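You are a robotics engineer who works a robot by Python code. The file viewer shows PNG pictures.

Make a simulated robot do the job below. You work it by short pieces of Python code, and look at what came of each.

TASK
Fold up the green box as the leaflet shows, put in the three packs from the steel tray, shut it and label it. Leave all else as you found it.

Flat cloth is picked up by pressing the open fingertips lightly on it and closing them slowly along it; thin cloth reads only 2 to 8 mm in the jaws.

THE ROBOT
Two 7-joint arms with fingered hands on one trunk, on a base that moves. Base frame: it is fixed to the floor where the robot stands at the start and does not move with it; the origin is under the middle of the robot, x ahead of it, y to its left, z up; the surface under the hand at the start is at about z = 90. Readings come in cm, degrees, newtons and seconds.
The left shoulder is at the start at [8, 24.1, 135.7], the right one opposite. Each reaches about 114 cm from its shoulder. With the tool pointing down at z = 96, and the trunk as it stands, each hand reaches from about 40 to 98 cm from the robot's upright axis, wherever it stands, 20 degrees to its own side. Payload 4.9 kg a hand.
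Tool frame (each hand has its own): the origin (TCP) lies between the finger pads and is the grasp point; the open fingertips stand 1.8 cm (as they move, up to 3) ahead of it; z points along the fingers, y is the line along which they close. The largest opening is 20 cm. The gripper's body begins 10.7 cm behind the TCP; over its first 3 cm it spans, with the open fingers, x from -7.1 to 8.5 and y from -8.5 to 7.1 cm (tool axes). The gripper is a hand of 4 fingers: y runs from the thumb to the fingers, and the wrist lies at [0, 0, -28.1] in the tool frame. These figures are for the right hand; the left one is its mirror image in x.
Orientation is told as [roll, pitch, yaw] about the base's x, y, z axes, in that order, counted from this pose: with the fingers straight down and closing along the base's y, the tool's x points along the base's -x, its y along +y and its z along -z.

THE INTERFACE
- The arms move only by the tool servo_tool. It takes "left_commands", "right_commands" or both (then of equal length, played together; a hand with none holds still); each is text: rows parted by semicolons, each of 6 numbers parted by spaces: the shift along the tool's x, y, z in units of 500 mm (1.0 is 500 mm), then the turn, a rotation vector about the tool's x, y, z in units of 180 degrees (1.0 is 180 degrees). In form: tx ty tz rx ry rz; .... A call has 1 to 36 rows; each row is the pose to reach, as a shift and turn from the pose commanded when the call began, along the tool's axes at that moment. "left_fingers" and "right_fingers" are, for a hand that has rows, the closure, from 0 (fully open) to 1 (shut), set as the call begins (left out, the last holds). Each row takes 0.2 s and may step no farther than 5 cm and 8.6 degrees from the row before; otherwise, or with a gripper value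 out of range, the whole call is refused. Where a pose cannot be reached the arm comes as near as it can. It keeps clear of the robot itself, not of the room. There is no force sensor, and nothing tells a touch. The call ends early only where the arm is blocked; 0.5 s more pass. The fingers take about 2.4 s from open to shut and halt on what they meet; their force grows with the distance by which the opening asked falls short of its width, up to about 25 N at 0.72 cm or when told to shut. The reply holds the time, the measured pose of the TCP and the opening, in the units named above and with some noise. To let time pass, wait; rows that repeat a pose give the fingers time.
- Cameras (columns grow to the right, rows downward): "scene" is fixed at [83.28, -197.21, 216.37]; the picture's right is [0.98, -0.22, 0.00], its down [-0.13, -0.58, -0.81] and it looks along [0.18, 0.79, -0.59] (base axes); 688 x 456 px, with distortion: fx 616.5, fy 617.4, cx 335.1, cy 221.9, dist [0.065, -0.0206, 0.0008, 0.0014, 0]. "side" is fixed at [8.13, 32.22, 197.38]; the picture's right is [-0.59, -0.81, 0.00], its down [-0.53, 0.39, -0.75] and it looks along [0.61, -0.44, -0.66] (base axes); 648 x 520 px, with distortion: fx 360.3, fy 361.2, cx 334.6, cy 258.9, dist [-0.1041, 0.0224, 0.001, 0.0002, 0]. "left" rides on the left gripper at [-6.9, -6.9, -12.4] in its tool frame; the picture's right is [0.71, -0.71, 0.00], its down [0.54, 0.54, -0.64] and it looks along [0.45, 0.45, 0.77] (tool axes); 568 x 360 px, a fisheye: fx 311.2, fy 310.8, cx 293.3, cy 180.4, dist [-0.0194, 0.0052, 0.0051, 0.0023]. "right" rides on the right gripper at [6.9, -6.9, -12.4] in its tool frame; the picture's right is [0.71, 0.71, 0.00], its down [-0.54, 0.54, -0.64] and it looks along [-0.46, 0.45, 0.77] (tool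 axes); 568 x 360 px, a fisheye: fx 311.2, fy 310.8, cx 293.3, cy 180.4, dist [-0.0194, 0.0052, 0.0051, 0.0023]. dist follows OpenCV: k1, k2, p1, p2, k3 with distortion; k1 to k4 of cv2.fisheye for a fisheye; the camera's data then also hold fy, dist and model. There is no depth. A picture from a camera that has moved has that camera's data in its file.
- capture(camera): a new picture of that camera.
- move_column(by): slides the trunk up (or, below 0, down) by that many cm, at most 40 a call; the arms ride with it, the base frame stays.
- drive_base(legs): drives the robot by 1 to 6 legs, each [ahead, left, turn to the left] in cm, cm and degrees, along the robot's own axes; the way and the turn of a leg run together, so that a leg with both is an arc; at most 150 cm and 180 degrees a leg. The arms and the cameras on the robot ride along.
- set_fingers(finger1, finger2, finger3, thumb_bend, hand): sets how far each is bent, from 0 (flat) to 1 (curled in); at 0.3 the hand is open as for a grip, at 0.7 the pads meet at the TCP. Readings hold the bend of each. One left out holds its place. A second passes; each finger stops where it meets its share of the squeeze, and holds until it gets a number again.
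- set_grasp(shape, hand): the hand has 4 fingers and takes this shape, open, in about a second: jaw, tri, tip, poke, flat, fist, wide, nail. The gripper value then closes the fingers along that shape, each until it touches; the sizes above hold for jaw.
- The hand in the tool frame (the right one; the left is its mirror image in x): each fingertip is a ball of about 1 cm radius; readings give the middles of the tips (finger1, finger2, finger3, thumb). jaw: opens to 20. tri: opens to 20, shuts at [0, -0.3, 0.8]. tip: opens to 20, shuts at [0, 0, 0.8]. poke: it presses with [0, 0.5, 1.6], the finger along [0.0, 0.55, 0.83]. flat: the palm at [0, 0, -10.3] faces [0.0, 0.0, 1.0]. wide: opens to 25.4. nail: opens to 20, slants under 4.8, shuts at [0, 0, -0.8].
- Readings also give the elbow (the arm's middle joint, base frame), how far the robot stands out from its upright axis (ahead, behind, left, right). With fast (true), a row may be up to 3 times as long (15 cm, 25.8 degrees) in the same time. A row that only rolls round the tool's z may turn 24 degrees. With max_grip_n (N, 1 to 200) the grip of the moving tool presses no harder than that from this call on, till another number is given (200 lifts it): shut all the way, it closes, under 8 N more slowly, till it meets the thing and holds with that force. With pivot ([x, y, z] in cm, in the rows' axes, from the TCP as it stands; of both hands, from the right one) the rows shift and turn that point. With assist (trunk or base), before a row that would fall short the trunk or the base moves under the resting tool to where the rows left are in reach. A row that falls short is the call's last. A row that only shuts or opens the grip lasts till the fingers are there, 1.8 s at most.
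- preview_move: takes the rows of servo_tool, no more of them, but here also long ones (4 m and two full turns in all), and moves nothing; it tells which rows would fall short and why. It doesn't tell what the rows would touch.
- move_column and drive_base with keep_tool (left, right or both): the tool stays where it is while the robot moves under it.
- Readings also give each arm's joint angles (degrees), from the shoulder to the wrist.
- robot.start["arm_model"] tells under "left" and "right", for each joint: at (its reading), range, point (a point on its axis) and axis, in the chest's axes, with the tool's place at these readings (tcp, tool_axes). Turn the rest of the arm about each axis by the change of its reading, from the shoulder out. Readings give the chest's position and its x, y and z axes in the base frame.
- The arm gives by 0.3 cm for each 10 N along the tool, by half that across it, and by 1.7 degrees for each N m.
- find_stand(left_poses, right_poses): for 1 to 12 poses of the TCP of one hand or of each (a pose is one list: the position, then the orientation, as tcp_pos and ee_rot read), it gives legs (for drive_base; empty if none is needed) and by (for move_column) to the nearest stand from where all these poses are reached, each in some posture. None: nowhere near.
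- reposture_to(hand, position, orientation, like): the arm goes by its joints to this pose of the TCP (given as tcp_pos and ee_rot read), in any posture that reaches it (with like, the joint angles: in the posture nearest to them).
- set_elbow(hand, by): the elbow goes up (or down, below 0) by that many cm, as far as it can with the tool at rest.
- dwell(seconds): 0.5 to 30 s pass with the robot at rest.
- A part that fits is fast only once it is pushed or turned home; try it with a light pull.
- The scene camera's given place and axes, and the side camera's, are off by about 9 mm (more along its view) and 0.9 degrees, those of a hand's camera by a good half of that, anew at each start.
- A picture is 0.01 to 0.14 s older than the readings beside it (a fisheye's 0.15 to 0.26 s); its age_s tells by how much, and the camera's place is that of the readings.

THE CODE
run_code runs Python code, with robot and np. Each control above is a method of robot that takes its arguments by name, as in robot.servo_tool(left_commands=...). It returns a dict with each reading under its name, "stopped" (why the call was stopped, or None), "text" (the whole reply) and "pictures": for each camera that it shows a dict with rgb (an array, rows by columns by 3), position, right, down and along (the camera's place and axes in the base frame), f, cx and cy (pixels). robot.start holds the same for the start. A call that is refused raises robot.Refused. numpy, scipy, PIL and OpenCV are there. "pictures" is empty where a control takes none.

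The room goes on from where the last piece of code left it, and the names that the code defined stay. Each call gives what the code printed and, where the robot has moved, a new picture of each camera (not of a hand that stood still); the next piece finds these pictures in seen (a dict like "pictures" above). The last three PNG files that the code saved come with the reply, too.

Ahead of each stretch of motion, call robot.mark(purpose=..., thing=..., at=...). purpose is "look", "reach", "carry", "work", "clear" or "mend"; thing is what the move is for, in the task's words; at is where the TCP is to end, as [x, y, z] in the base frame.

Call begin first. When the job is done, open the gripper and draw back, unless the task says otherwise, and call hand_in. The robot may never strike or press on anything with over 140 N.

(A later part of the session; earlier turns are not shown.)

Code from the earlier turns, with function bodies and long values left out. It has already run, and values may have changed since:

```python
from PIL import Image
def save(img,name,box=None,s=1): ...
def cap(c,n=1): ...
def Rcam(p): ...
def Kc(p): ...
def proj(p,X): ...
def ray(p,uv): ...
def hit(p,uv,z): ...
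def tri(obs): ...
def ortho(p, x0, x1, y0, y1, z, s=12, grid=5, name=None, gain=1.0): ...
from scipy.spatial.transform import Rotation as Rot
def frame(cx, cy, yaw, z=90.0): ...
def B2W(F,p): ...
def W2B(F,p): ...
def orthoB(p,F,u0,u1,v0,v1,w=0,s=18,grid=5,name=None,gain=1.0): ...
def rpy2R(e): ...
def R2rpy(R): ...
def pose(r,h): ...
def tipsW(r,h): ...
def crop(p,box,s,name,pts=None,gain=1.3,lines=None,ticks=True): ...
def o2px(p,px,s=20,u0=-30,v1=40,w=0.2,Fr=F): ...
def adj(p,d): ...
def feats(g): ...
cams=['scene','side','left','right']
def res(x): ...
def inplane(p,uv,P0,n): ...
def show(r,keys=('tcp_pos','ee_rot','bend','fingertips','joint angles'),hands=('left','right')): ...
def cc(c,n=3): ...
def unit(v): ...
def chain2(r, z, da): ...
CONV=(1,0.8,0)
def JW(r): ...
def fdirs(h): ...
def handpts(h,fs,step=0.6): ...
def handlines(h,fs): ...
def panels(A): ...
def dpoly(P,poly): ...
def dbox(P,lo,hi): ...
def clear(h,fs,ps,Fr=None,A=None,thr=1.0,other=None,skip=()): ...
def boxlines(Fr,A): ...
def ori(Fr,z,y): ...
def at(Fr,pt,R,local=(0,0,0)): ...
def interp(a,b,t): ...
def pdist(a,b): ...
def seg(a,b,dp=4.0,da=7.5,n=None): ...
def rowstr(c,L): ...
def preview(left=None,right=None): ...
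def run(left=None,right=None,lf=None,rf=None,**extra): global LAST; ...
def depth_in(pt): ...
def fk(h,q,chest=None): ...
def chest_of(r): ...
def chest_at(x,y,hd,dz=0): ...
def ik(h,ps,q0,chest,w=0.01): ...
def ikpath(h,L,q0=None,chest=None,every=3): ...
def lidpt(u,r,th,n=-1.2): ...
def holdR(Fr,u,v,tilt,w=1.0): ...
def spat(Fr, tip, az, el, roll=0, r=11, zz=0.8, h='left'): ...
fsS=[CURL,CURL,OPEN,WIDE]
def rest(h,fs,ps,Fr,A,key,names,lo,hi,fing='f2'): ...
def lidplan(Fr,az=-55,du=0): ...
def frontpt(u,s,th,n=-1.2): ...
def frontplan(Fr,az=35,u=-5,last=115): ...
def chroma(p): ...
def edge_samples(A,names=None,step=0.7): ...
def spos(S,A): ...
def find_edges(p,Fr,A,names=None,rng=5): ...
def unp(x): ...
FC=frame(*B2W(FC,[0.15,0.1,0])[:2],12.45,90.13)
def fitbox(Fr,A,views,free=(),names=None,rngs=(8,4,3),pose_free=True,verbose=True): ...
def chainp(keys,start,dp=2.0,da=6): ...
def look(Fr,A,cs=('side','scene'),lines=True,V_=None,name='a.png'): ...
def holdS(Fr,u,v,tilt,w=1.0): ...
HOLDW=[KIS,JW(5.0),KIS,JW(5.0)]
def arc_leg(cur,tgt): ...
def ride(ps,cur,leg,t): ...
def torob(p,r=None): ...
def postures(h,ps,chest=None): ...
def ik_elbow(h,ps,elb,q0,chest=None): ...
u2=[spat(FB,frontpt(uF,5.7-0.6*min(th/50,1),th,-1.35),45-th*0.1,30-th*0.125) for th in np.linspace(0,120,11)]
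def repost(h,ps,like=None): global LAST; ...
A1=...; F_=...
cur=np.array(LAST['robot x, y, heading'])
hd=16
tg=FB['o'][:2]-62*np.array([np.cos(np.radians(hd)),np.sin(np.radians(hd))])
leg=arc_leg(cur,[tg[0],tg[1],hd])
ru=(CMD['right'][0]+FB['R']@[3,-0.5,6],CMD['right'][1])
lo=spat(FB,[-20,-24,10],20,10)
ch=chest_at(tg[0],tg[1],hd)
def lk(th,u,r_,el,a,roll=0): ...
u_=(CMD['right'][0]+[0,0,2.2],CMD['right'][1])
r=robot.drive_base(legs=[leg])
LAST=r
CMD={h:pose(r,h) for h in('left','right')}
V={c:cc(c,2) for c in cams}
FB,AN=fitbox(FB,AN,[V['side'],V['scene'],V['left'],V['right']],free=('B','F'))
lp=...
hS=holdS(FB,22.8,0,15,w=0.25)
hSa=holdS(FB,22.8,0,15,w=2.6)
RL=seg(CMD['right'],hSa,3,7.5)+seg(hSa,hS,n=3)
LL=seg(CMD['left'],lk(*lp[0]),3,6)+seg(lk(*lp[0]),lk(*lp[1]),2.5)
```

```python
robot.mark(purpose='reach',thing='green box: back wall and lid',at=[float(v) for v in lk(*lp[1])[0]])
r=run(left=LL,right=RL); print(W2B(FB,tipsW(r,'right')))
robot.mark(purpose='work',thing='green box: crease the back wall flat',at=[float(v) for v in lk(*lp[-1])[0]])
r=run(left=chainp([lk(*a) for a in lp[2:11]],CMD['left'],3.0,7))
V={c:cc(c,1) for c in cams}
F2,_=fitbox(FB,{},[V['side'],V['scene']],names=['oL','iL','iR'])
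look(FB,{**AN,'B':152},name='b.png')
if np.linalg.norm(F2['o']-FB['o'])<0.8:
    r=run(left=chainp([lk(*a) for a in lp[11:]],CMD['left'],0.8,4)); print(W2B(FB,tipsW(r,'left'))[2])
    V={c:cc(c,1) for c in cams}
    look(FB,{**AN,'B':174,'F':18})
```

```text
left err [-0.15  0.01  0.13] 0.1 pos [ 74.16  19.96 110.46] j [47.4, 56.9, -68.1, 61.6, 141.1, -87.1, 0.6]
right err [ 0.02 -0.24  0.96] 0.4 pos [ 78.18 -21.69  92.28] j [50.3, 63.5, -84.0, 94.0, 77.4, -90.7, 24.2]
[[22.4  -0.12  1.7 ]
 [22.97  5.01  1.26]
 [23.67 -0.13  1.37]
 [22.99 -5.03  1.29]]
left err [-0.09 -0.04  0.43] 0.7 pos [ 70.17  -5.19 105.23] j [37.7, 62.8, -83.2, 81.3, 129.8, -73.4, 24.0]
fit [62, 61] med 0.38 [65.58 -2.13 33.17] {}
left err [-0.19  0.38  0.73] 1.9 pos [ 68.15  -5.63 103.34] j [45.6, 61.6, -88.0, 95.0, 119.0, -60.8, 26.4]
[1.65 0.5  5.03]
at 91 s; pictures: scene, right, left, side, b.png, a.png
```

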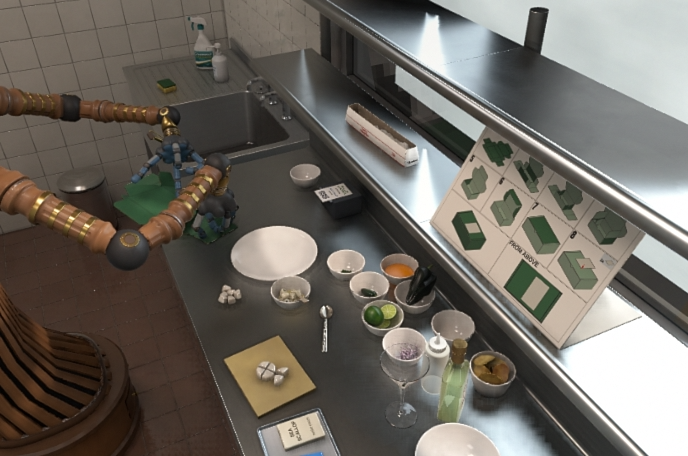

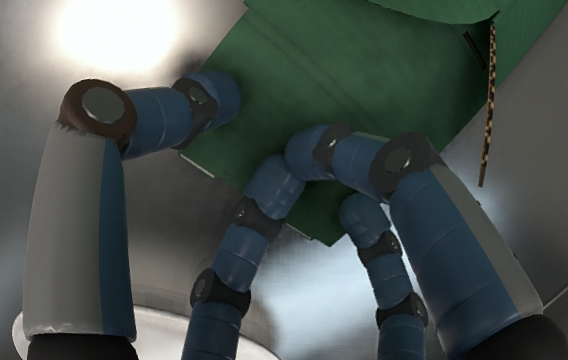

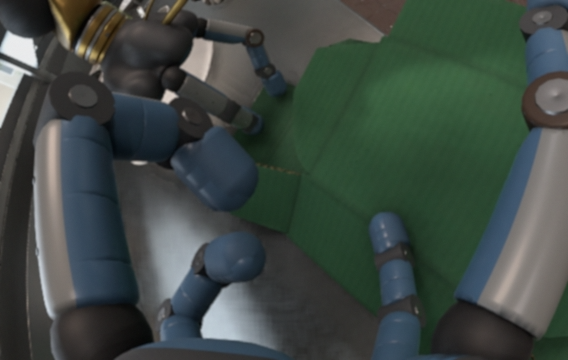

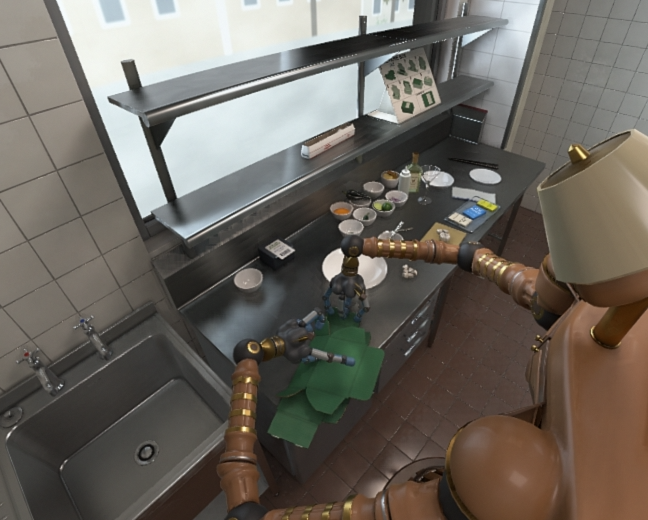

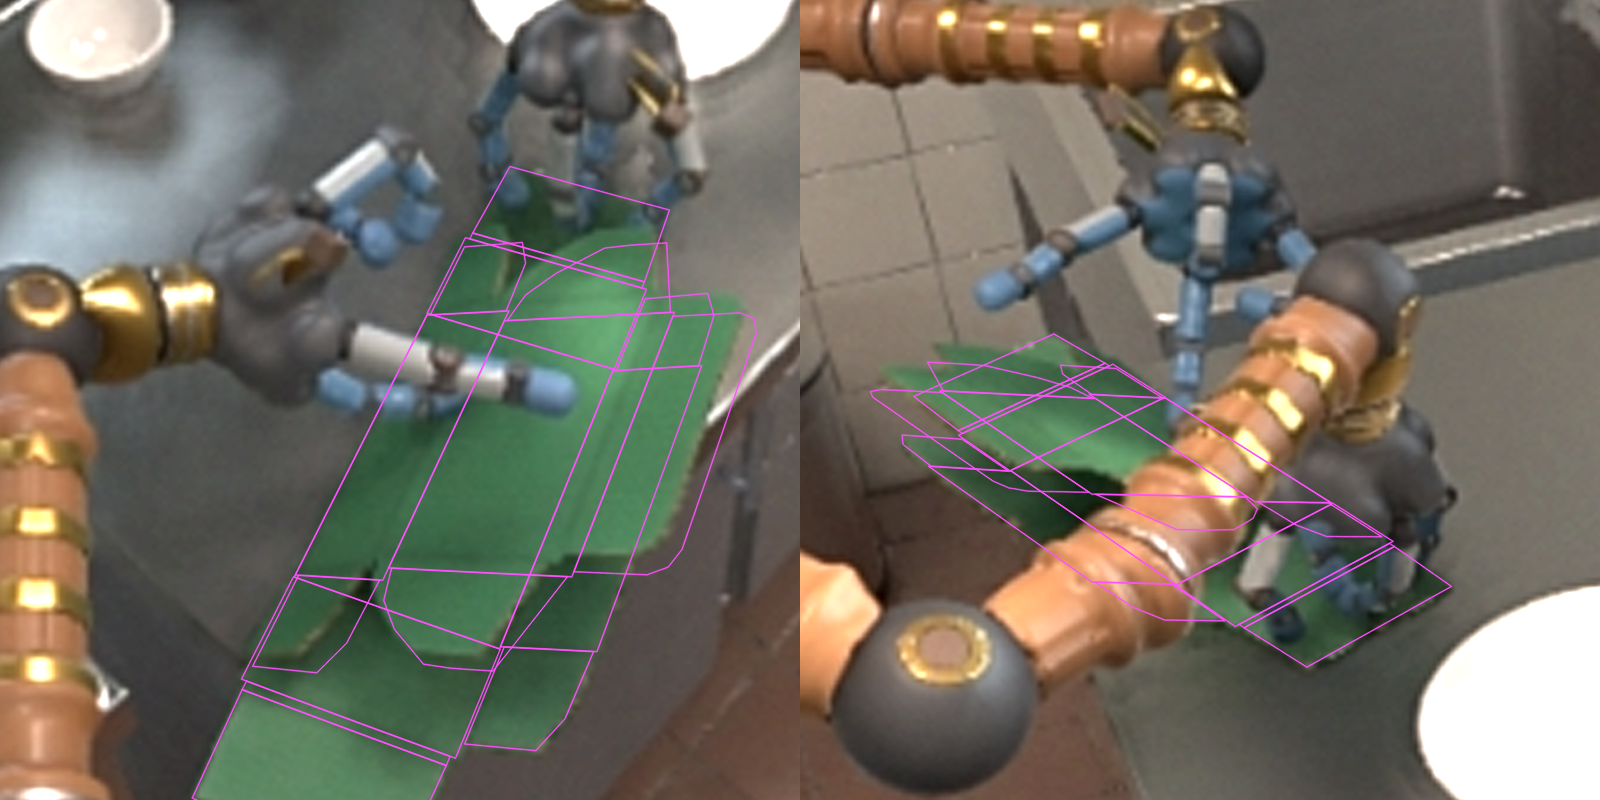

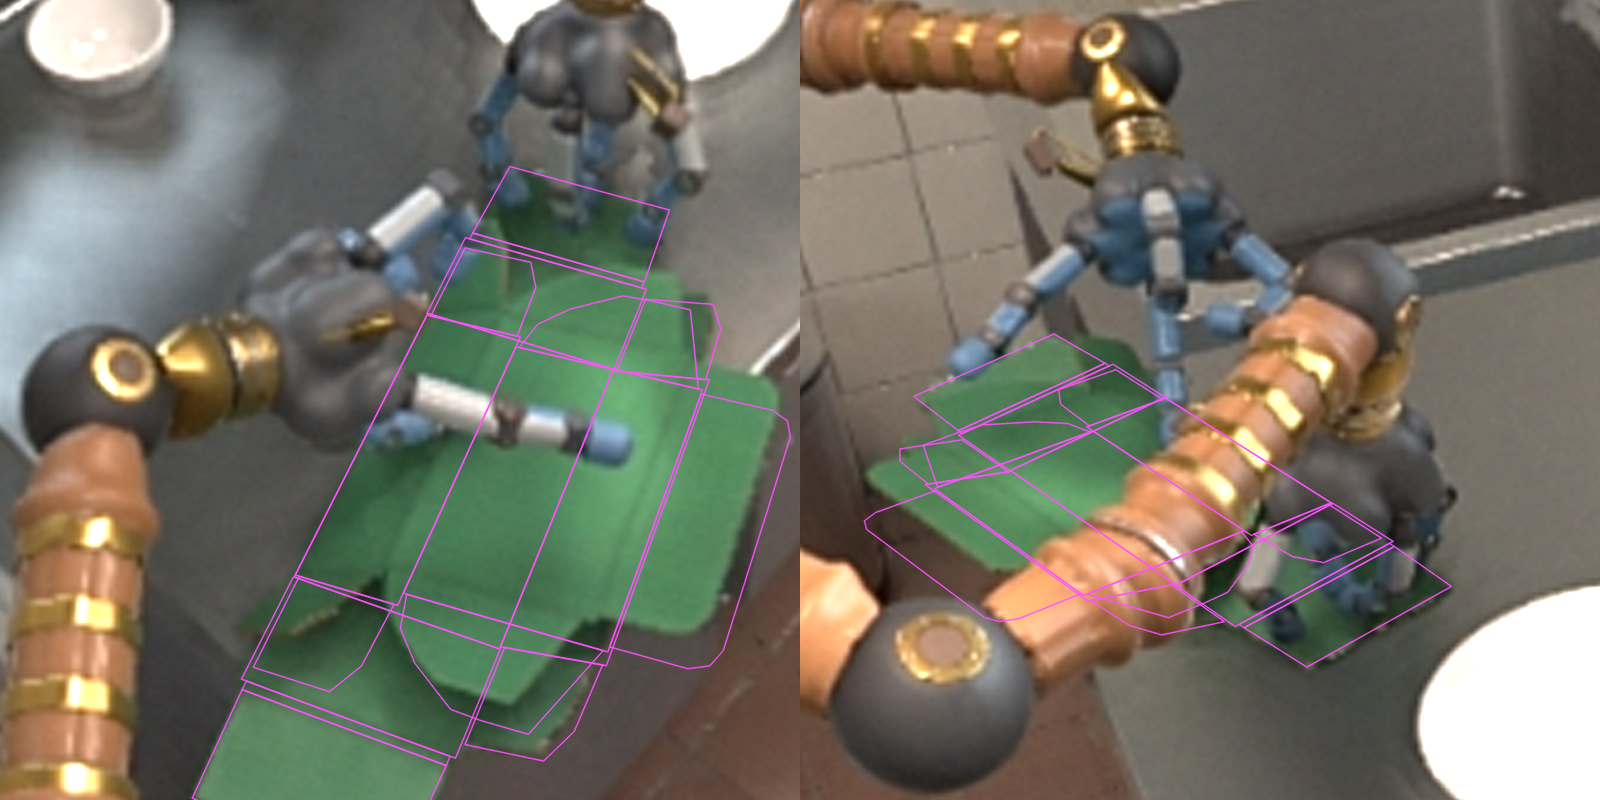

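```python
print(LAST['left_fingertips'],LAST['left_bend'])
V={c:cc(c,2) for c in cams}
for b0,l0 in((140,25),(150,15),(160,5)):
    _,A1=fitbox(FB,{'B':b0,'lid':l0,'F':25},[V['side'],V['scene'],V['left'],V['right']],free=('B','lid','tk'),pose_free=False,names=['lid','tk','dL','dR'],rngs=(10,6,3))
look(FB,A1)
crop(V['left'],(0,0,568,360),2.2,'b.png',None,2.2,boxlines(FB,A1))
crop(V['right'],(0,0,568,360),2.2,'c.png',None,2.2,boxlines(FB,A1))
```

```text
[[-3.59, 0.0, -3.91], [-0.02, 3.38, -3.88], [8.32, -0.39, 1.35], [0.02, -14.68, -1.53]] [0.75, 0.75, 0.4, 0.1]
fit [49, 44, 23, 1] med 0.40 [65.56 -2.2  33.2 ] {'B': np.float64(157.6), 'lid': np.float64(12.2), 'tk': np.float64(4.9)}
fit [50, 44, 23, 1] med 0.39 [65.56 -2.2  33.2 ] {'B': np.float64(157.6), 'lid': np.float64(12.1), 'tk': np.float64(4.9)}
fit [50, 44, 23, 1] med 0.37 [65.56 -2.2  33.2 ] {'B': np.float64(157.6), 'lid': np.float64(12.1), 'tk': np.float64(4.9)}
at 96 s; pictures: a.png, b.png, c.png
```

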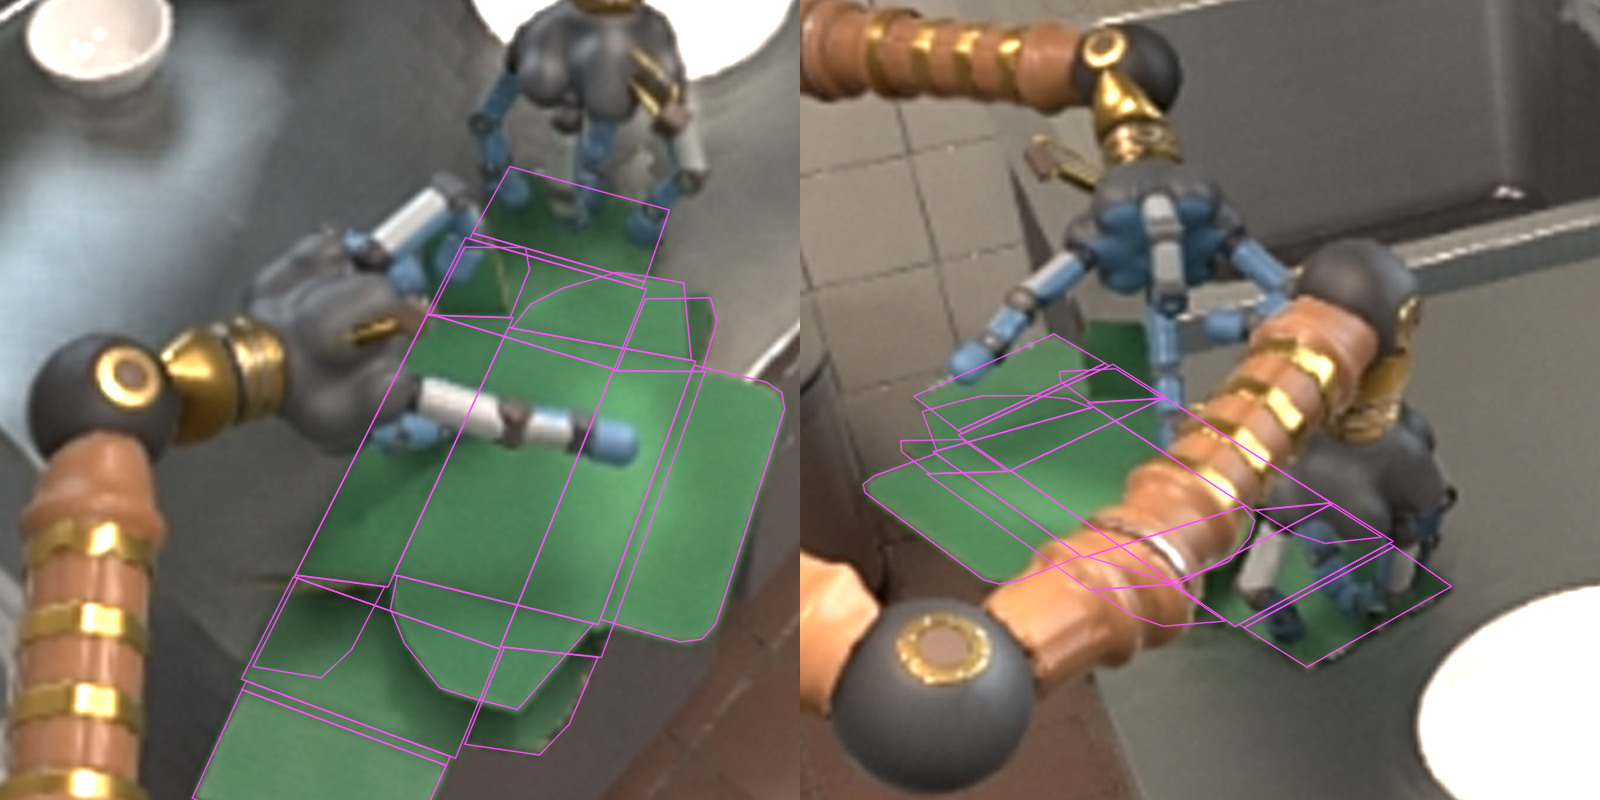

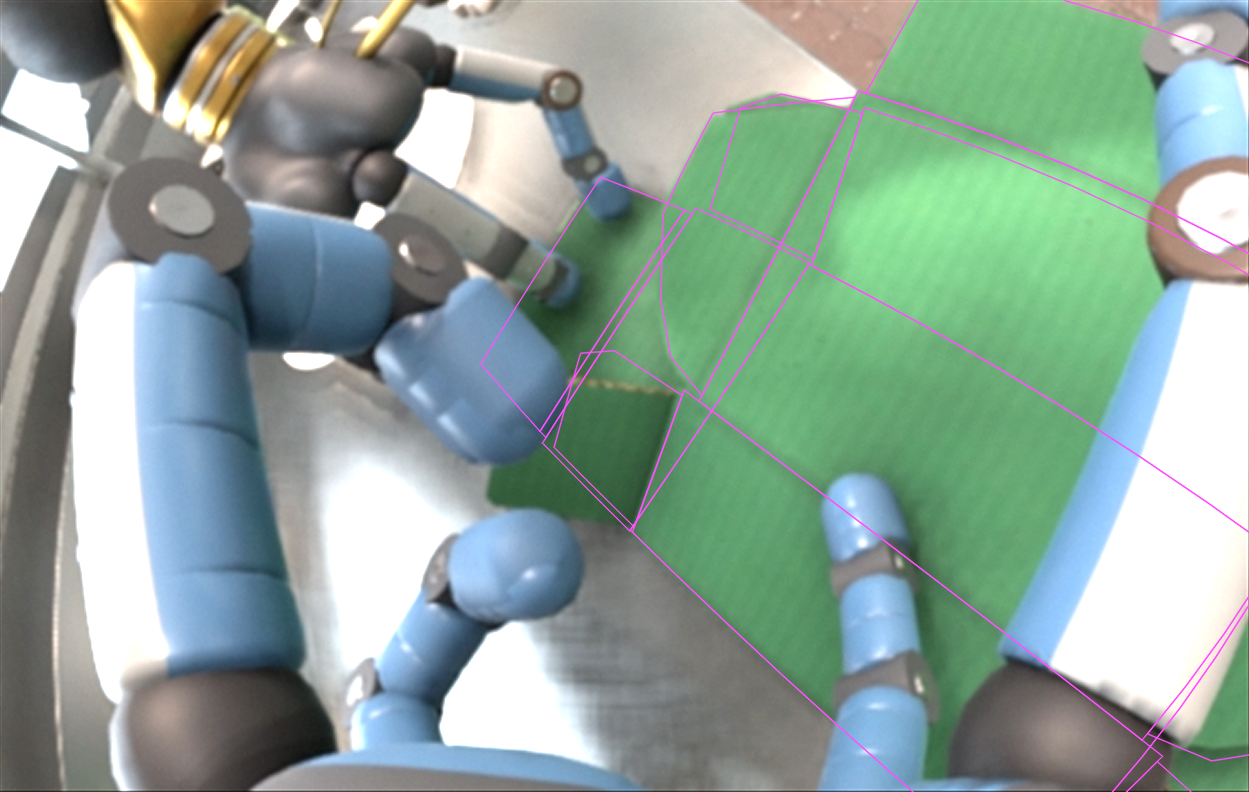

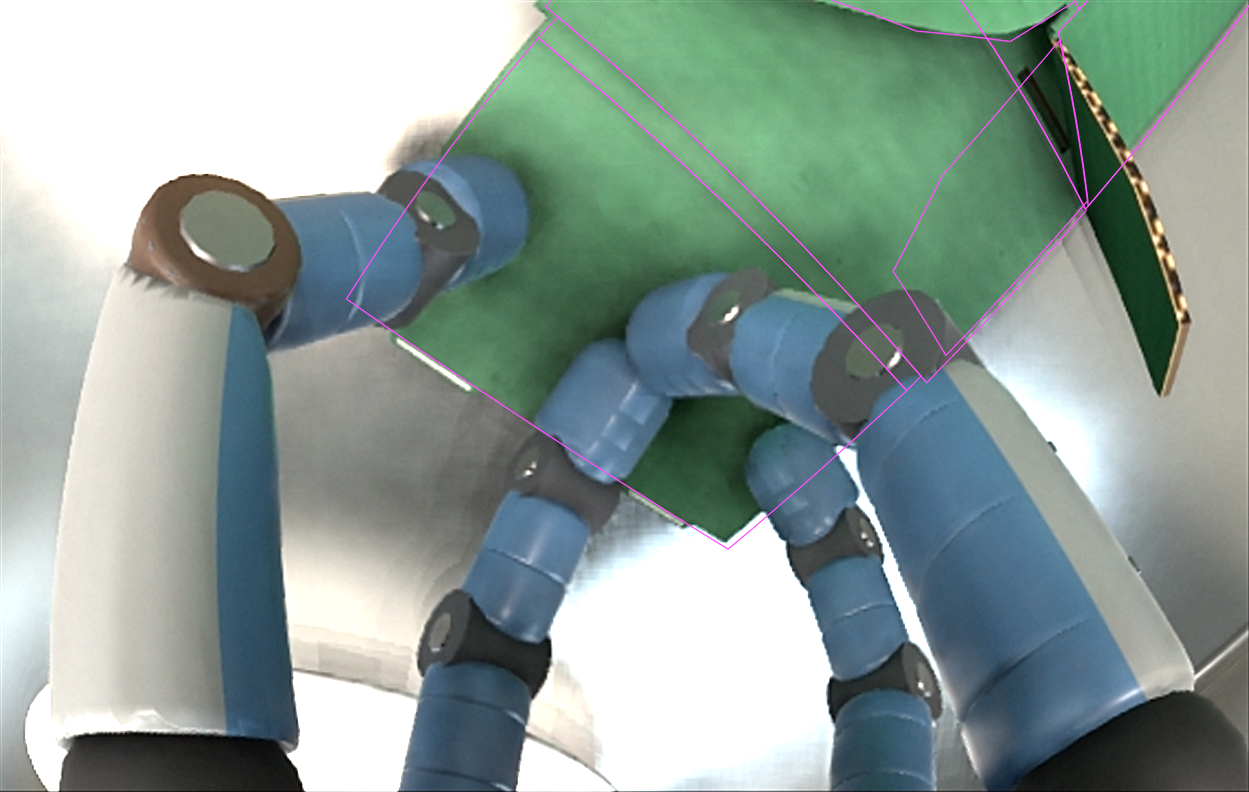

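```python
bk=[(152,1,8.5,20,-38,-12),(138,0.5,10.5,16,-45,-20),(122,-0.5,12,13,-48,-22),(106,-2.5,13,8,-48,-16),(92,-5.5,13.5,4,-46,-8),(80,-9,14,0,-42),(68,-11.5,14.5,0,-35),(56,-12.8,15,0,-28)]
robot.mark(purpose='clear',thing='green box: back wall and lid',at=[float(v) for v in lk(*bk[-1])[0]])
r=run(left=chainp([lk(*a) for a in bk],CMD['left'],2.2,6)); print(r['left_fingertips'])
r=robot.dwell(seconds=0.8)
V={c:cc(c,2) for c in cams}
for b0 in(60,68,76,84): _,A1=fitbox(FB,{'B':b0,'F':28},[V['side'],V['scene'],V['left']],free=('B','lid','tk'),pose_free=False,names=['lid','tk','dL','dR'])
look(FB,{'B':72,'F':28})
```

```text
left err [-0.18 -0.18  0.1 ] 0.2 pos [ 72.19  18.22 113.08] j [46.9, 58.1, -67.6, 64.1, 141.8, -90.8, 3.3]
[[-3.59, 0.0, -3.91], [-0.02, 3.38, -3.88], [10.62, -0.07, 0.94], [0.02, -14.68, -1.53]]
fit [0, 6, 5] med 0.84 [65.56 -2.2  33.2 ] {'B': np.float64(59.7), 'lid': np.float64(16.9), 'tk': np.float64(0.0)}
fit [0, 6, 9] med 1.01 [65.56 -2.2  33.2 ] {'B': np.float64(59.4), 'lid': np.float64(26.4), 'tk': np.float64(0.0)}
fit [0, 4, 7] med 0.14 [65.56 -2.2  33.2 ] {'B': np.float64(73.5), 'lid': np.float64(-0.6), 'tk': np.float64(0.0)}
fit [1, 30, 8] med 1.63 [65.56 -2.2  33.2 ] {'B': np.float64(126.1), 'lid': np.float64(-54.8), 'tk': np.float64(0.0)}
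at 101 s; pictures: scene, left, side, a.png
```

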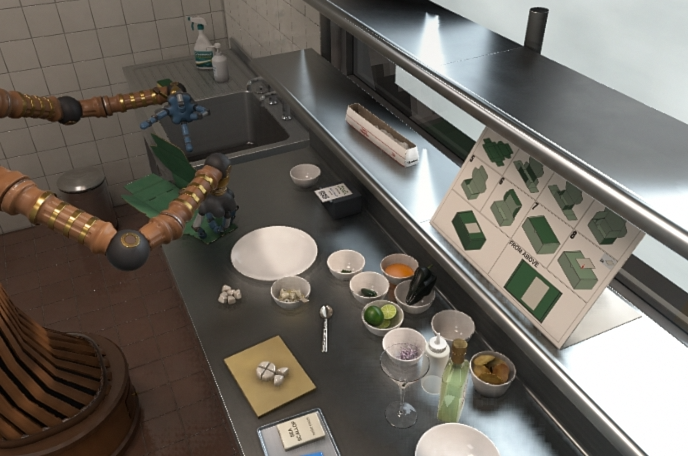

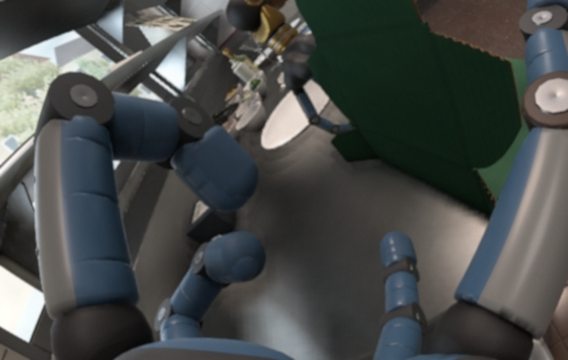

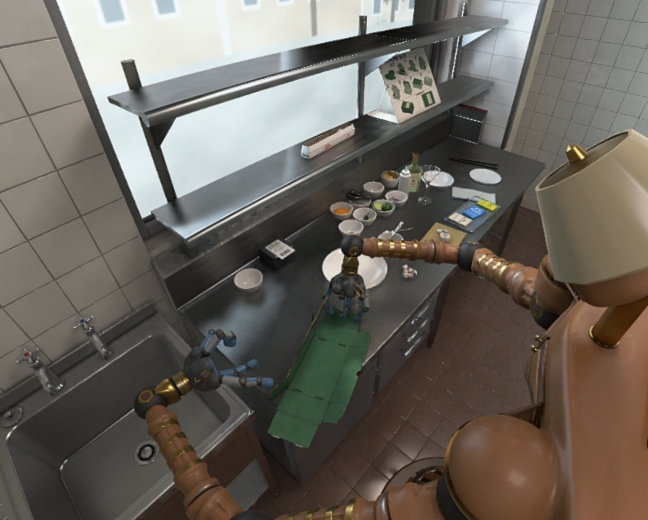

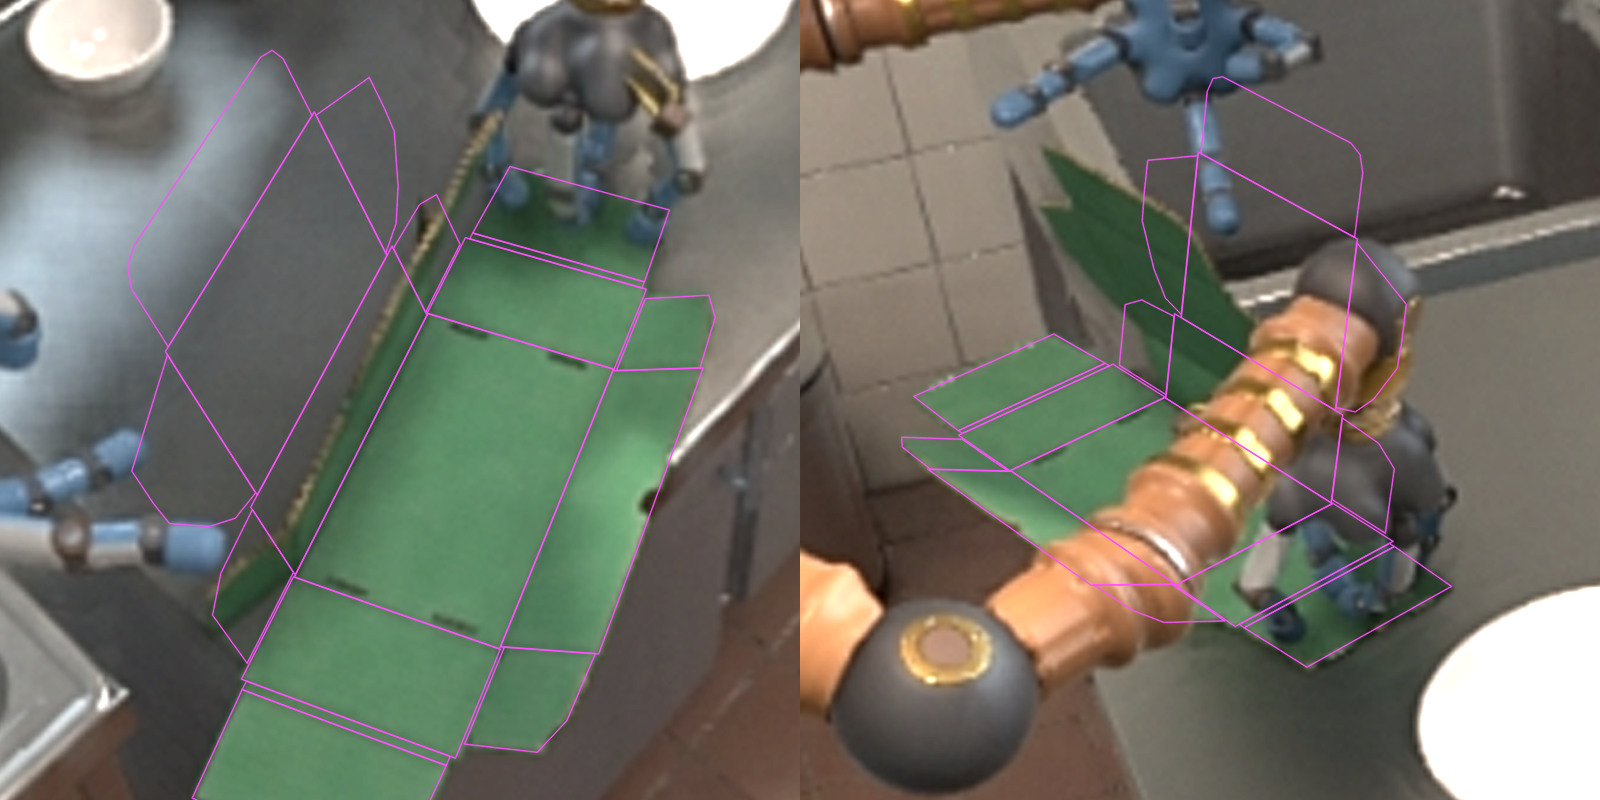

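```python
for b0,l0 in((92,12),(100,5)):
    _,A1=fitbox(FB,{'B':b0,'lid':l0,'F':28},[V['side'],V['scene'],V['left']],free=('B','lid','tk'),pose_free=False,names=['lid','tk','dL','dR'],rngs=(10,6,3))
for e0 in(-15,-30,-45):
    _,A2=fitbox(FB,{**A1,'eBL':e0,'eBR':e0},[V['side'],V['scene'],V['left'],V['right']],free=('eBL','eBR','B'),pose_free=False,names=['eBL','eBR'],rngs=(10,6,3))
_,A2=fitbox(FB,{**A1,'eBL':-25,'eBR':-25},[V['side'],V['scene'],V['left'],V['right']],free=('B','lid','tk','eBL','eBR','F','dL','dR'),pose_free=False,rngs=(10,6,3))
look(FB,A2)
crop(V['left'],(200,0,568,260),3,'b.png',None,2.5,boxlines(FB,A2))
crop(V['right'],(0,0,568,360),2.2,'c.png',None,2.2,boxlines(FB,A2))
```

```text
fit [67, 83, 43] med 0.62 [65.56 -2.2  33.2 ] {'B': np.float64(98.0), 'lid': np.float64(8.6), 'tk': np.float64(2.2)}
fit [67, 83, 43] med 0.61 [65.56 -2.2  33.2 ] {'B': np.float64(98.1), 'lid': np.float64(8.5), 'tk': np.float64(2.2)}
fit [22, 12, 6, 16] med 0.42 [65.56 -2.2  33.2 ] {'eBL': np.float64(-28.7), 'eBR': np.float64(-22.3), 'B': np.float64(101.0)}
fit [21, 13, 5, 16] med 0.39 [65.56 -2.2  33.2 ] {'eBL': np.float64(-28.8), 'eBR': np.float64(-22.2), 'B': np.float64(101.0)}
fit [22, 13, 18, 3] med 0.52 [65.56 -2.2  33.2 ] {'eBL': np.float64(-26.6), 'eBR': np.float64(-31.1), 'B': np.float64(98.6)}
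fit [240, 205, 72, 38] med 0.36 [65.56 -2.2  33.2 ] {'B': np.float64(97.4), 'lid': np.float64(9.6), 'tk': np.float64(1.8), 'eBL': np.float64(-25.8), 'eBR': np.float64(-20.0), 'F': np.float64(28.9), 'dL': np.float64(2.5), 'dR': np.float64(-3.1)}
at 101 s; pictures: a.png, b.png, c.png
```

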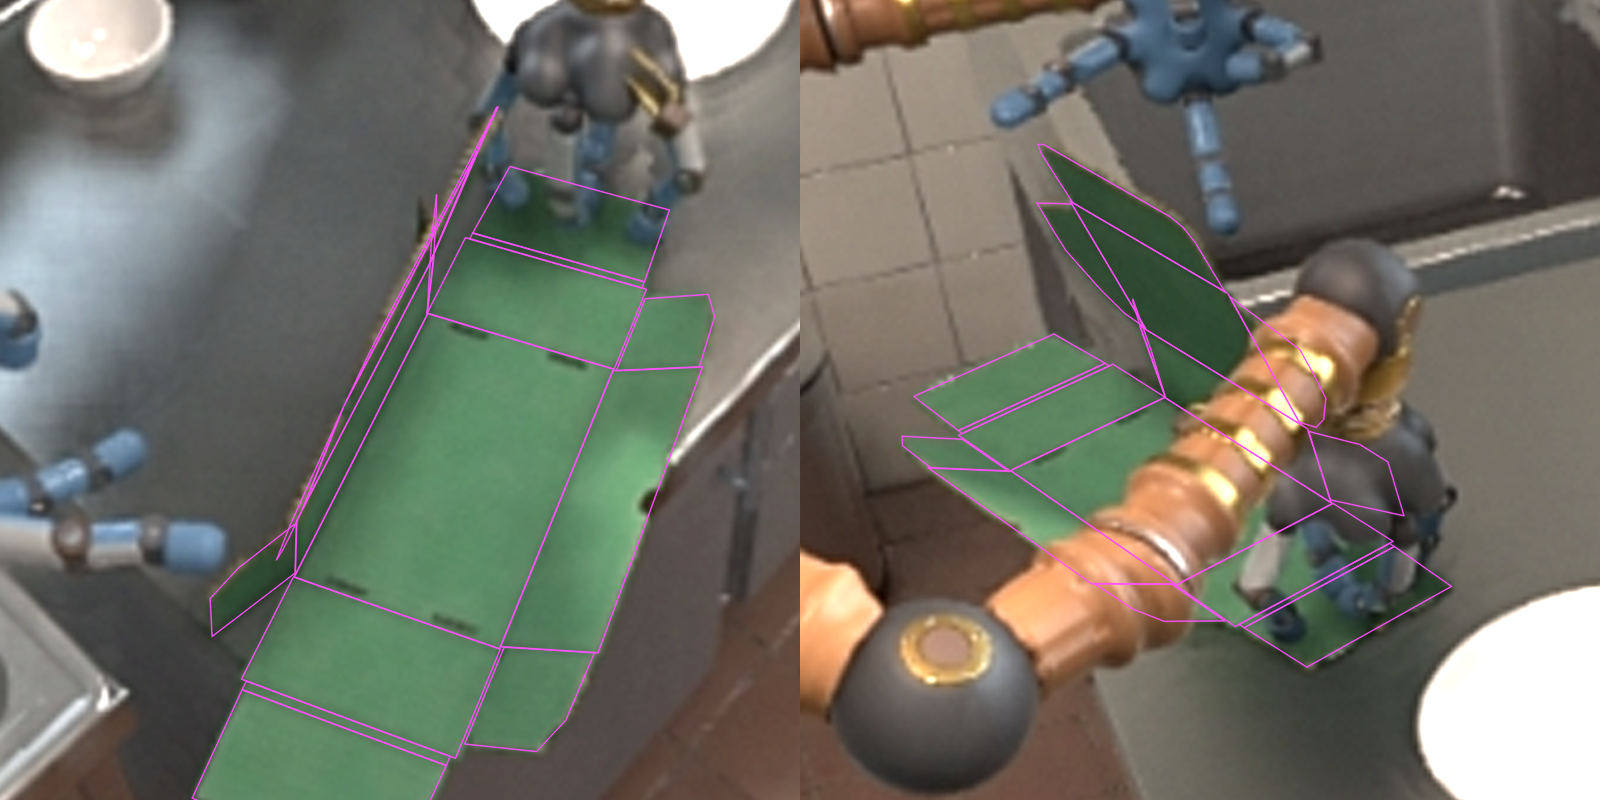

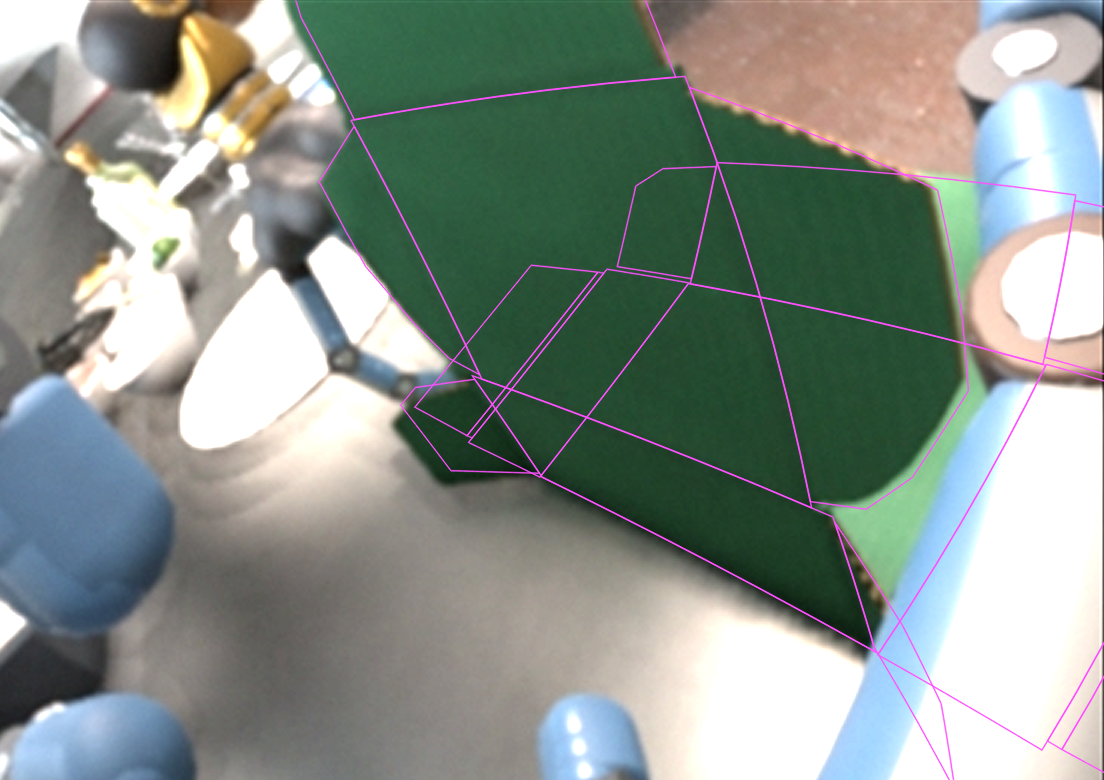

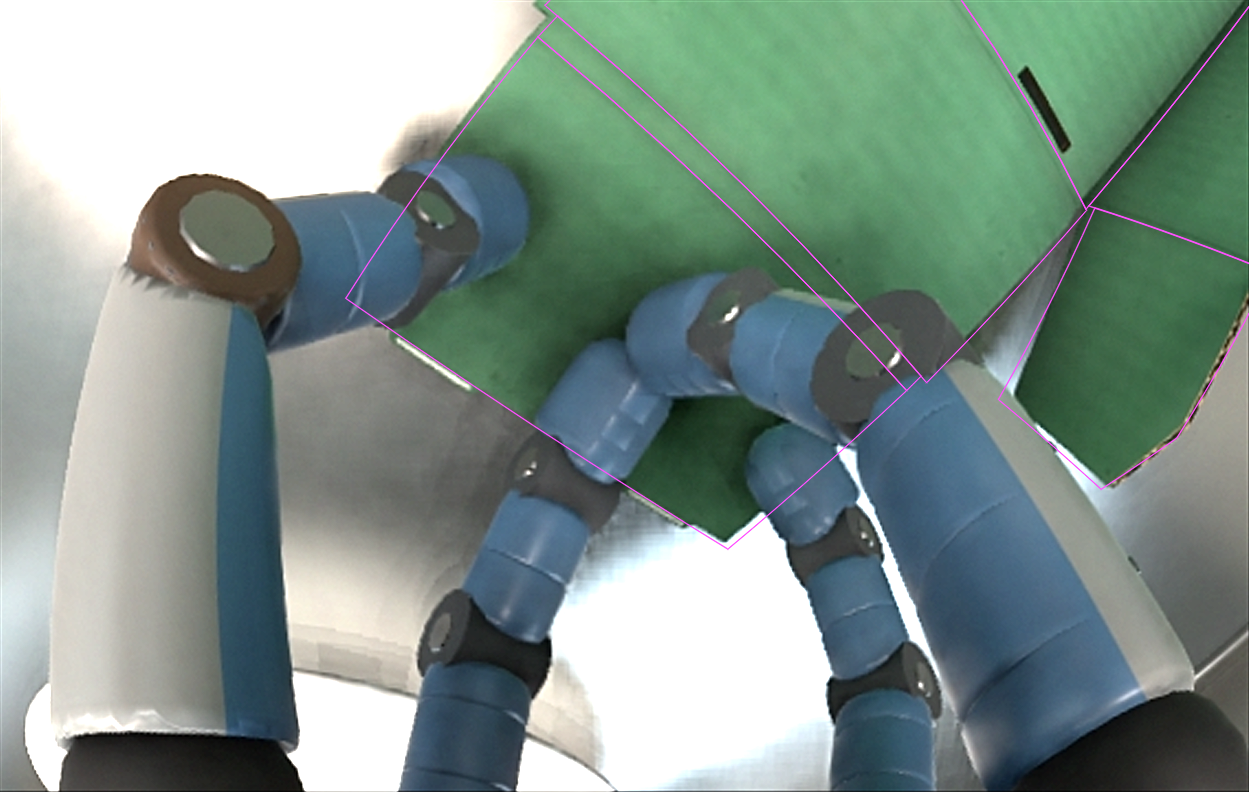

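```python
AN={'B':98,'lid':9,'F':29,'eBL':-27,'eBR':-24}
fsC=[CONV]*4
def hnd(Fr,pt,az,el,roll=0,h='left',local=(0,0,0.8)):
    a,e=np.radians([az,el]); z=np.array([np.cos(a)*np.cos(e),np.sin(a)*np.cos(e),-np.sin(e)]); s=1 if h=='left' else -1
    R=ori(Fr,z,[-s*np.sin(a),s*np.cos(a),0])@Rot.from_euler('z',roll,degrees=True).as_matrix()
    return at(Fr,pt,R,local)
# right: from the side wall to the base
w1=holdS(FB,22.8,-0.5,15,w=3); w2=holdR(FB,17,-2.5,22,w=4.5); w3=holdR(FB,8,0.5,29,w=3.5); w4=holdR(FB,4.8,3.2,29,w=2.0); w5=holdR(FB,4.8,3.4,29,w=0.9); hB=holdR(FB,4.8,3.5,0,w=0.2)
RL=seg(CMD['right'],w1,n=2)+chainp([w2,w3,w4],w1,3.2,8)+seg(w4,w5,n=2)
print([clear('right',HOLDW,p,FB,AN,thr=0.8,skip=('counter','iR','base')) for p in RL])
A3={'B':82,'lid':-12,'eBL':-27,'eBR':-24}
fe=[hnd(FB,[-22,6,14],-10,10),hnd(FB,[-20,-12,11],10,15),hnd(FB,[-9,-18,3],32,15),hnd(FB,[-2.5,-14.2,-0.2],38,15)]
fu=[hnd(FB,frontpt(-1.5,5.0,th,-2.0),38,15+(th-25)*0.12) for th in np.linspace(25,137,11)]
LL=chainp(fe,CMD['left'],3.8,7)
print([clear('left',fsC,p,FB,AN,thr=1.5) for p in LL])
def rest2(h,fs,ps,Fr,A,key,names,lo,hi):
    return rest(h,fs,ps,Fr,A,key,names,lo,hi,fing='f')
th=29
for p in fu:
    th,k,lb,b=rest2('left',fsC,p,FB,A3,'F',['F','eFL'],29,th+20)
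    print(th,k,lb,b,clear('left',fsC,p,FB,{**A3,'F':th},thr=1.5,other=('right',HOLDW,hB)),'| R',clear('right',HOLDW,hB,FB,{**A3,'F':th},thr=1.0,skip=('base','oR','counter')))
print(len(LL),len(RL),preview(left=LL,right=RL+seg(w5,hB)))
ikpath('left',LL+fu,every=5)
```

```text
[{}, {}, {}, {}, {}, {'dR': (0.79, 'f1p')}, {'dR': (0.0, 'f1p')}, {'dR': (0.63, 'body')}, {'dR': (0.76, 'body')}, {}, {}, {}, {}, {}, {}, {}, {}, {}, {'lid': (0.07, 'body')}, {'lid': (0.13, 'body')}, {'lid': (0.2, 'body'), 'oR': (0.52, 'f3d')}]
[{}, {}, {}, {}, {}, {}, {}, {}, {}, {}, {}, {}, {}, {}, {}, {'F': (1.4, 'f0d')}, {}]
29 None None None {'counter': (0.54, 'f1d'), 'F': (0.12, 'f0m'), 'eFL': (0.34, 'f1p')} | R {'B': (-0.76, 'f2p'), 'lid': (-0.76, 'f2p')}
37.0 F f0d [ -1.3 -12.1   2.3] {'counter': (1.0, 'f1d'), 'F': (0.1, 'f0d'), 'eFL': (0.51, 'f1p')} | R {'B': (-0.76, 'f2p'), 'lid': (-0.76, 'f2p')}
47.0 F f0d [ -1.3 -11.8   3.3] {'counter': (1.34, 'f2d'), 'F': (0.08, 'f0d'), 'eFL': (0.9, 'f1p')} | R {'B': (-0.76, 'f2p'), 'lid': (-0.76, 'f2p')}
57.0 F f0d [ -1.2 -11.2   4.2] {'F': (0.08, 'f0d'), 'eFL': (1.29, 'f1p')} | R {'B': (-0.76, 'f2p'), 'lid': (-0.76, 'f2p')}
69.0 F f1d [-2.1 -9.9  4. ] {'F': (0.09, 'f1d')} | R {'B': (-0.76, 'f2p'), 'lid': (-0.76, 'f2p')}
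81.0 F f1d [-2.1 -9.1  4.6] {'F': (0.12, 'f1d')} | R {'B': (-0.76, 'f2p'), 'lid': (-0.76, 'f2p')}
92.0 F f1d [-2.1 -8.1  5.1] {'F': (0.1, 'f1d')} | R {'B': (-0.76, 'f2p'), 'lid': (-0.76, 'f2p')}
103.0 F f1d [-2.1 -7.1  5.3] {'F': (0.1, 'f1d')} | R {'B': (-0.76, 'f2p'), 'lid': (-0.76, 'f2p')}
114.0 F f1d [-2.1 -6.   5.4] {'F': (0.13, 'f1d')} | R {'B': (-0.76, 'f2p'), 'lid': (-0.76, 'f2p')}
124.0 F f1d [-2.1 -5.   5.2] {'F': (0.09, 'f1d')} | R {'B': (-0.76, 'f2p'), 'lid': (-0.76, 'f2p')}
135.0 F f1d [-2.1 -4.   4.9] {'F': (0.17, 'f1d')} | R {'F': (0.7, 'f0p'), 'B': (-0.76, 'f2p'), 'lid': (-0.76, 'f2p')}
17 21 left hand would fall short: row 13, 14, 15, 16, 17, 18, 19, 20, 21, 22, 23, 24, 25 (row 13: joint 3 at its end (1 is at the shoulder); short by 3.2 cm and 5.0 degrees; another posture of the arm reaches the last pose; with assist the robot looks for a place from which the rows are in reach)
left fingertips at the last pose, as now bent (base frame): [[48.9, -6.9, 94.7], [49.1, -3.4, 91.4], [49.8, -7.3, 79.9], [45.5, -21.2, 90.7]]
right fingertips at the last pose, as now bent (base frame): [[70.5, -4.8, 90.9], [68.3, -0.4, 90.5], [71.7, -4.1, 90.9], [73.8, -8.5, 90.5]]
0 [ 53.  55. -70.  71. 138. -87.   5.] err 0.01 elbow [ 24.  39. 112.]
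5 [ 91.  42. -90. 107. 117. -72.  18.] err 0.01 elbow [  2.  36. 103.]
10 [ 102.   73. -138.  139.  118.   -6.   12.] err 0.02 elbow [-10.  44. 120.]
12 [  99.   63. -147.  141.  158.   16.  -36.] err 1.99 elbow [ -7.  41. 113.]
13 [  86.   61. -147.  141.  148.   32.  -22.] err 4.56 elbow [  2.  43. 111.]
14 [  76.   60. -147.  139.  140.   43.  -11.] err 3.77 elbow [  8.  43. 111.]
15 [  67.   59. -147.  136.  135.   52.   -4.] err 2.62 elbow [ 14.  42. 110.]
16 [  61.   57. -147.  132.  131.   59.    1.] err 1.19 elbow [ 17.  40. 109.]
20 [  59.   61. -141.  136.  142.   60.   -3.] err 0.00 elbow [ 20.  41. 111.]
25 [  55.   69. -131.  138.  160.   60.   -6.] err 0.00 elbow [ 24.  43. 117.]
27 [  49.   76. -131.  136.  164.   60.    2.] err 0.03 elbow [ 28.  43. 123.]
at 101 s; pictures: scene, side
```

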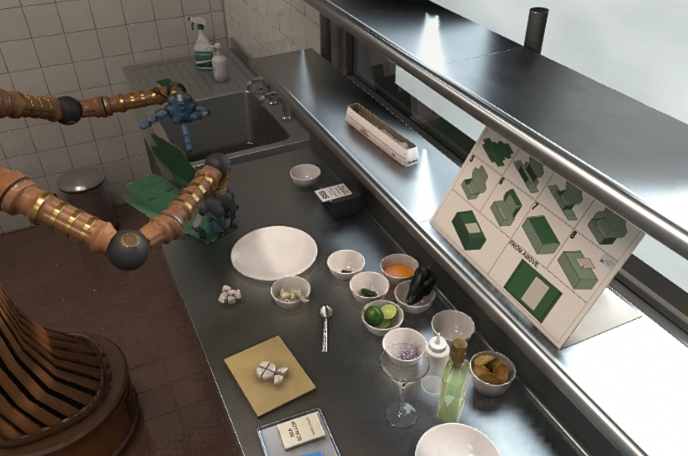

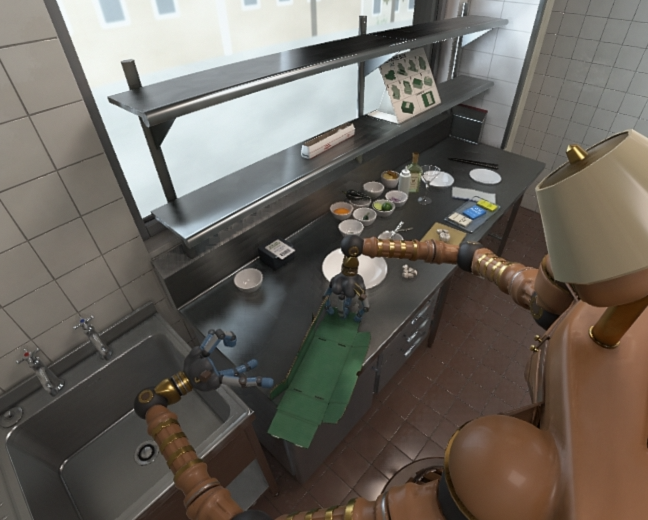

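```python
V={c:cc(c,1) for c in ['side','scene','left','right']}
print(FB,AN)
look(FB,AN,name='now')
Image.fromarray(V['side']['rgb'].astype(np.uint8)).resize((1296,1040),Image.LANCZOS).save('sidebig.png')
for nm,ps in [('w1',w1),('w2',w2),('w3',w3),('w4',w4),('w5',w5),('hB',hB)]:
    print(nm,W2B(FB,ps[0]),R2rpy(ps[1]))
print(LAST['text'])
```

```text
{'o': array([65.56, -2.2 , 90.3 ]), 'R': array([[ 0.55,  0.84,  0.  ],
       [-0.84,  0.55,  0.  ],
       [ 0.  ,  0.  ,  1.  ]]), 'yaw': np.float64(33.20437798015347)} {'B': 98, 'lid': 9, 'F': 29, 'eBL': -27, 'eBR': -24}
Traceback (most recent call last):
  File "code55", line 3, in <module>
    look(FB,AN,name='now')
    ~~~~^^^^^^^^^^^^^^^^^^
  File "code22", line 19, in look
    Image.fromarray(np.hstack(ims)).save(name)
    ~~~~~~~~~~~~~~~~~~~~~~~~~~~~~~~~~~~~^^^^^^
ValueError: unknown file extension:
at 101 s; pictures: none, as the robot has not moved
```

```python
look(FB,AN,name='now.png')
Image.fromarray(V['side']['rgb'].astype(np.uint8)).resize((1296,1040),Image.LANCZOS).save('sidebig.png')
Image.fromarray(np.hstack([V['left']['rgb'],V['right']['rgb']]).astype(np.uint8)).save('hands.png')
for nm,ps in [('w1',w1),('w2',w2),('w3',w3),('w4',w4),('w5',w5),('hB',hB)]:
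    print(nm,W2B(FB,ps[0]),R2rpy(ps[1]))
print(LAST['text'])
```

```text
w1 [23.01 -0.5   3.77] [  0.   15.  -56.8]
w2 [17.   -2.8   5.24] [  0.  -22.   33.2]
w3 [8.   0.11 4.2 ] [ -0.  -29.   33.2]
w4 [4.8  2.81 2.7 ] [ -0.  -29.   33.2]
w5 [4.8  3.01 1.6 ] [ -0.  -29.   33.2]
hB [4.8 3.5 1. ] [ 0.   0.  33.2]
clock: 100.2
left_tcp_pos: [72.19, 18.22, 113.08]
left_ee_rot: [-157.7, -90.0, 73.1]
left_gripper_width: 13.82
left_shape: fingers
left_bend: [0.75, 0.75, 0.32, 0.1]
left_fingertips: [[-3.59, 0.0, -3.91], [-0.02, 3.38, -3.88], [10.62, -0.07, 0.94], [0.02, -14.68, -1.53]]
left_joint angles: [46.9, 58.1, -67.6, 64.1, 141.8, -90.8, 3.3]
left_elbow: [28.61, 38.48, 113.58]
right_tcp_pos: [78.15, -21.66, 92.43]
right_ee_rot: [0.4, 15.1, -56.8]
right_gripper_width: 3.44
right_shape: fingers
right_bend: [0.72, 0.54, 0.72, 0.55]
right_fingertips: [[0.72, -0.02, 0.48], [0.03, 4.91, 0.93], [-0.59, -0.02, 0.47], [0.03, -4.89, 0.9]]
right_joint angles: [50.4, 63.6, -83.9, 94.1, 77.4, -90.7, 24.2]
right_elbow: [55.7, -60.13, 116.15]
left joints allow a turn about the tool's z of: [180.0, -180.0]
trunk travel left (down, up): [-37.5, 46.5]
robot x, y, heading: [5.86, -19.53, 15.8]
stands out: [85.5, 30.0, 58.8, 61.6]
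chest position: [6.52, -19.51, 135.81]
chest axes: [[0.9627, 0.2705, -0.003], [-0.2705, 0.9627, -0.0007], [0.0027, 0.0015, 1.0]]
at 101 s; pictures: now.png, sidebig.png, hands.png
```

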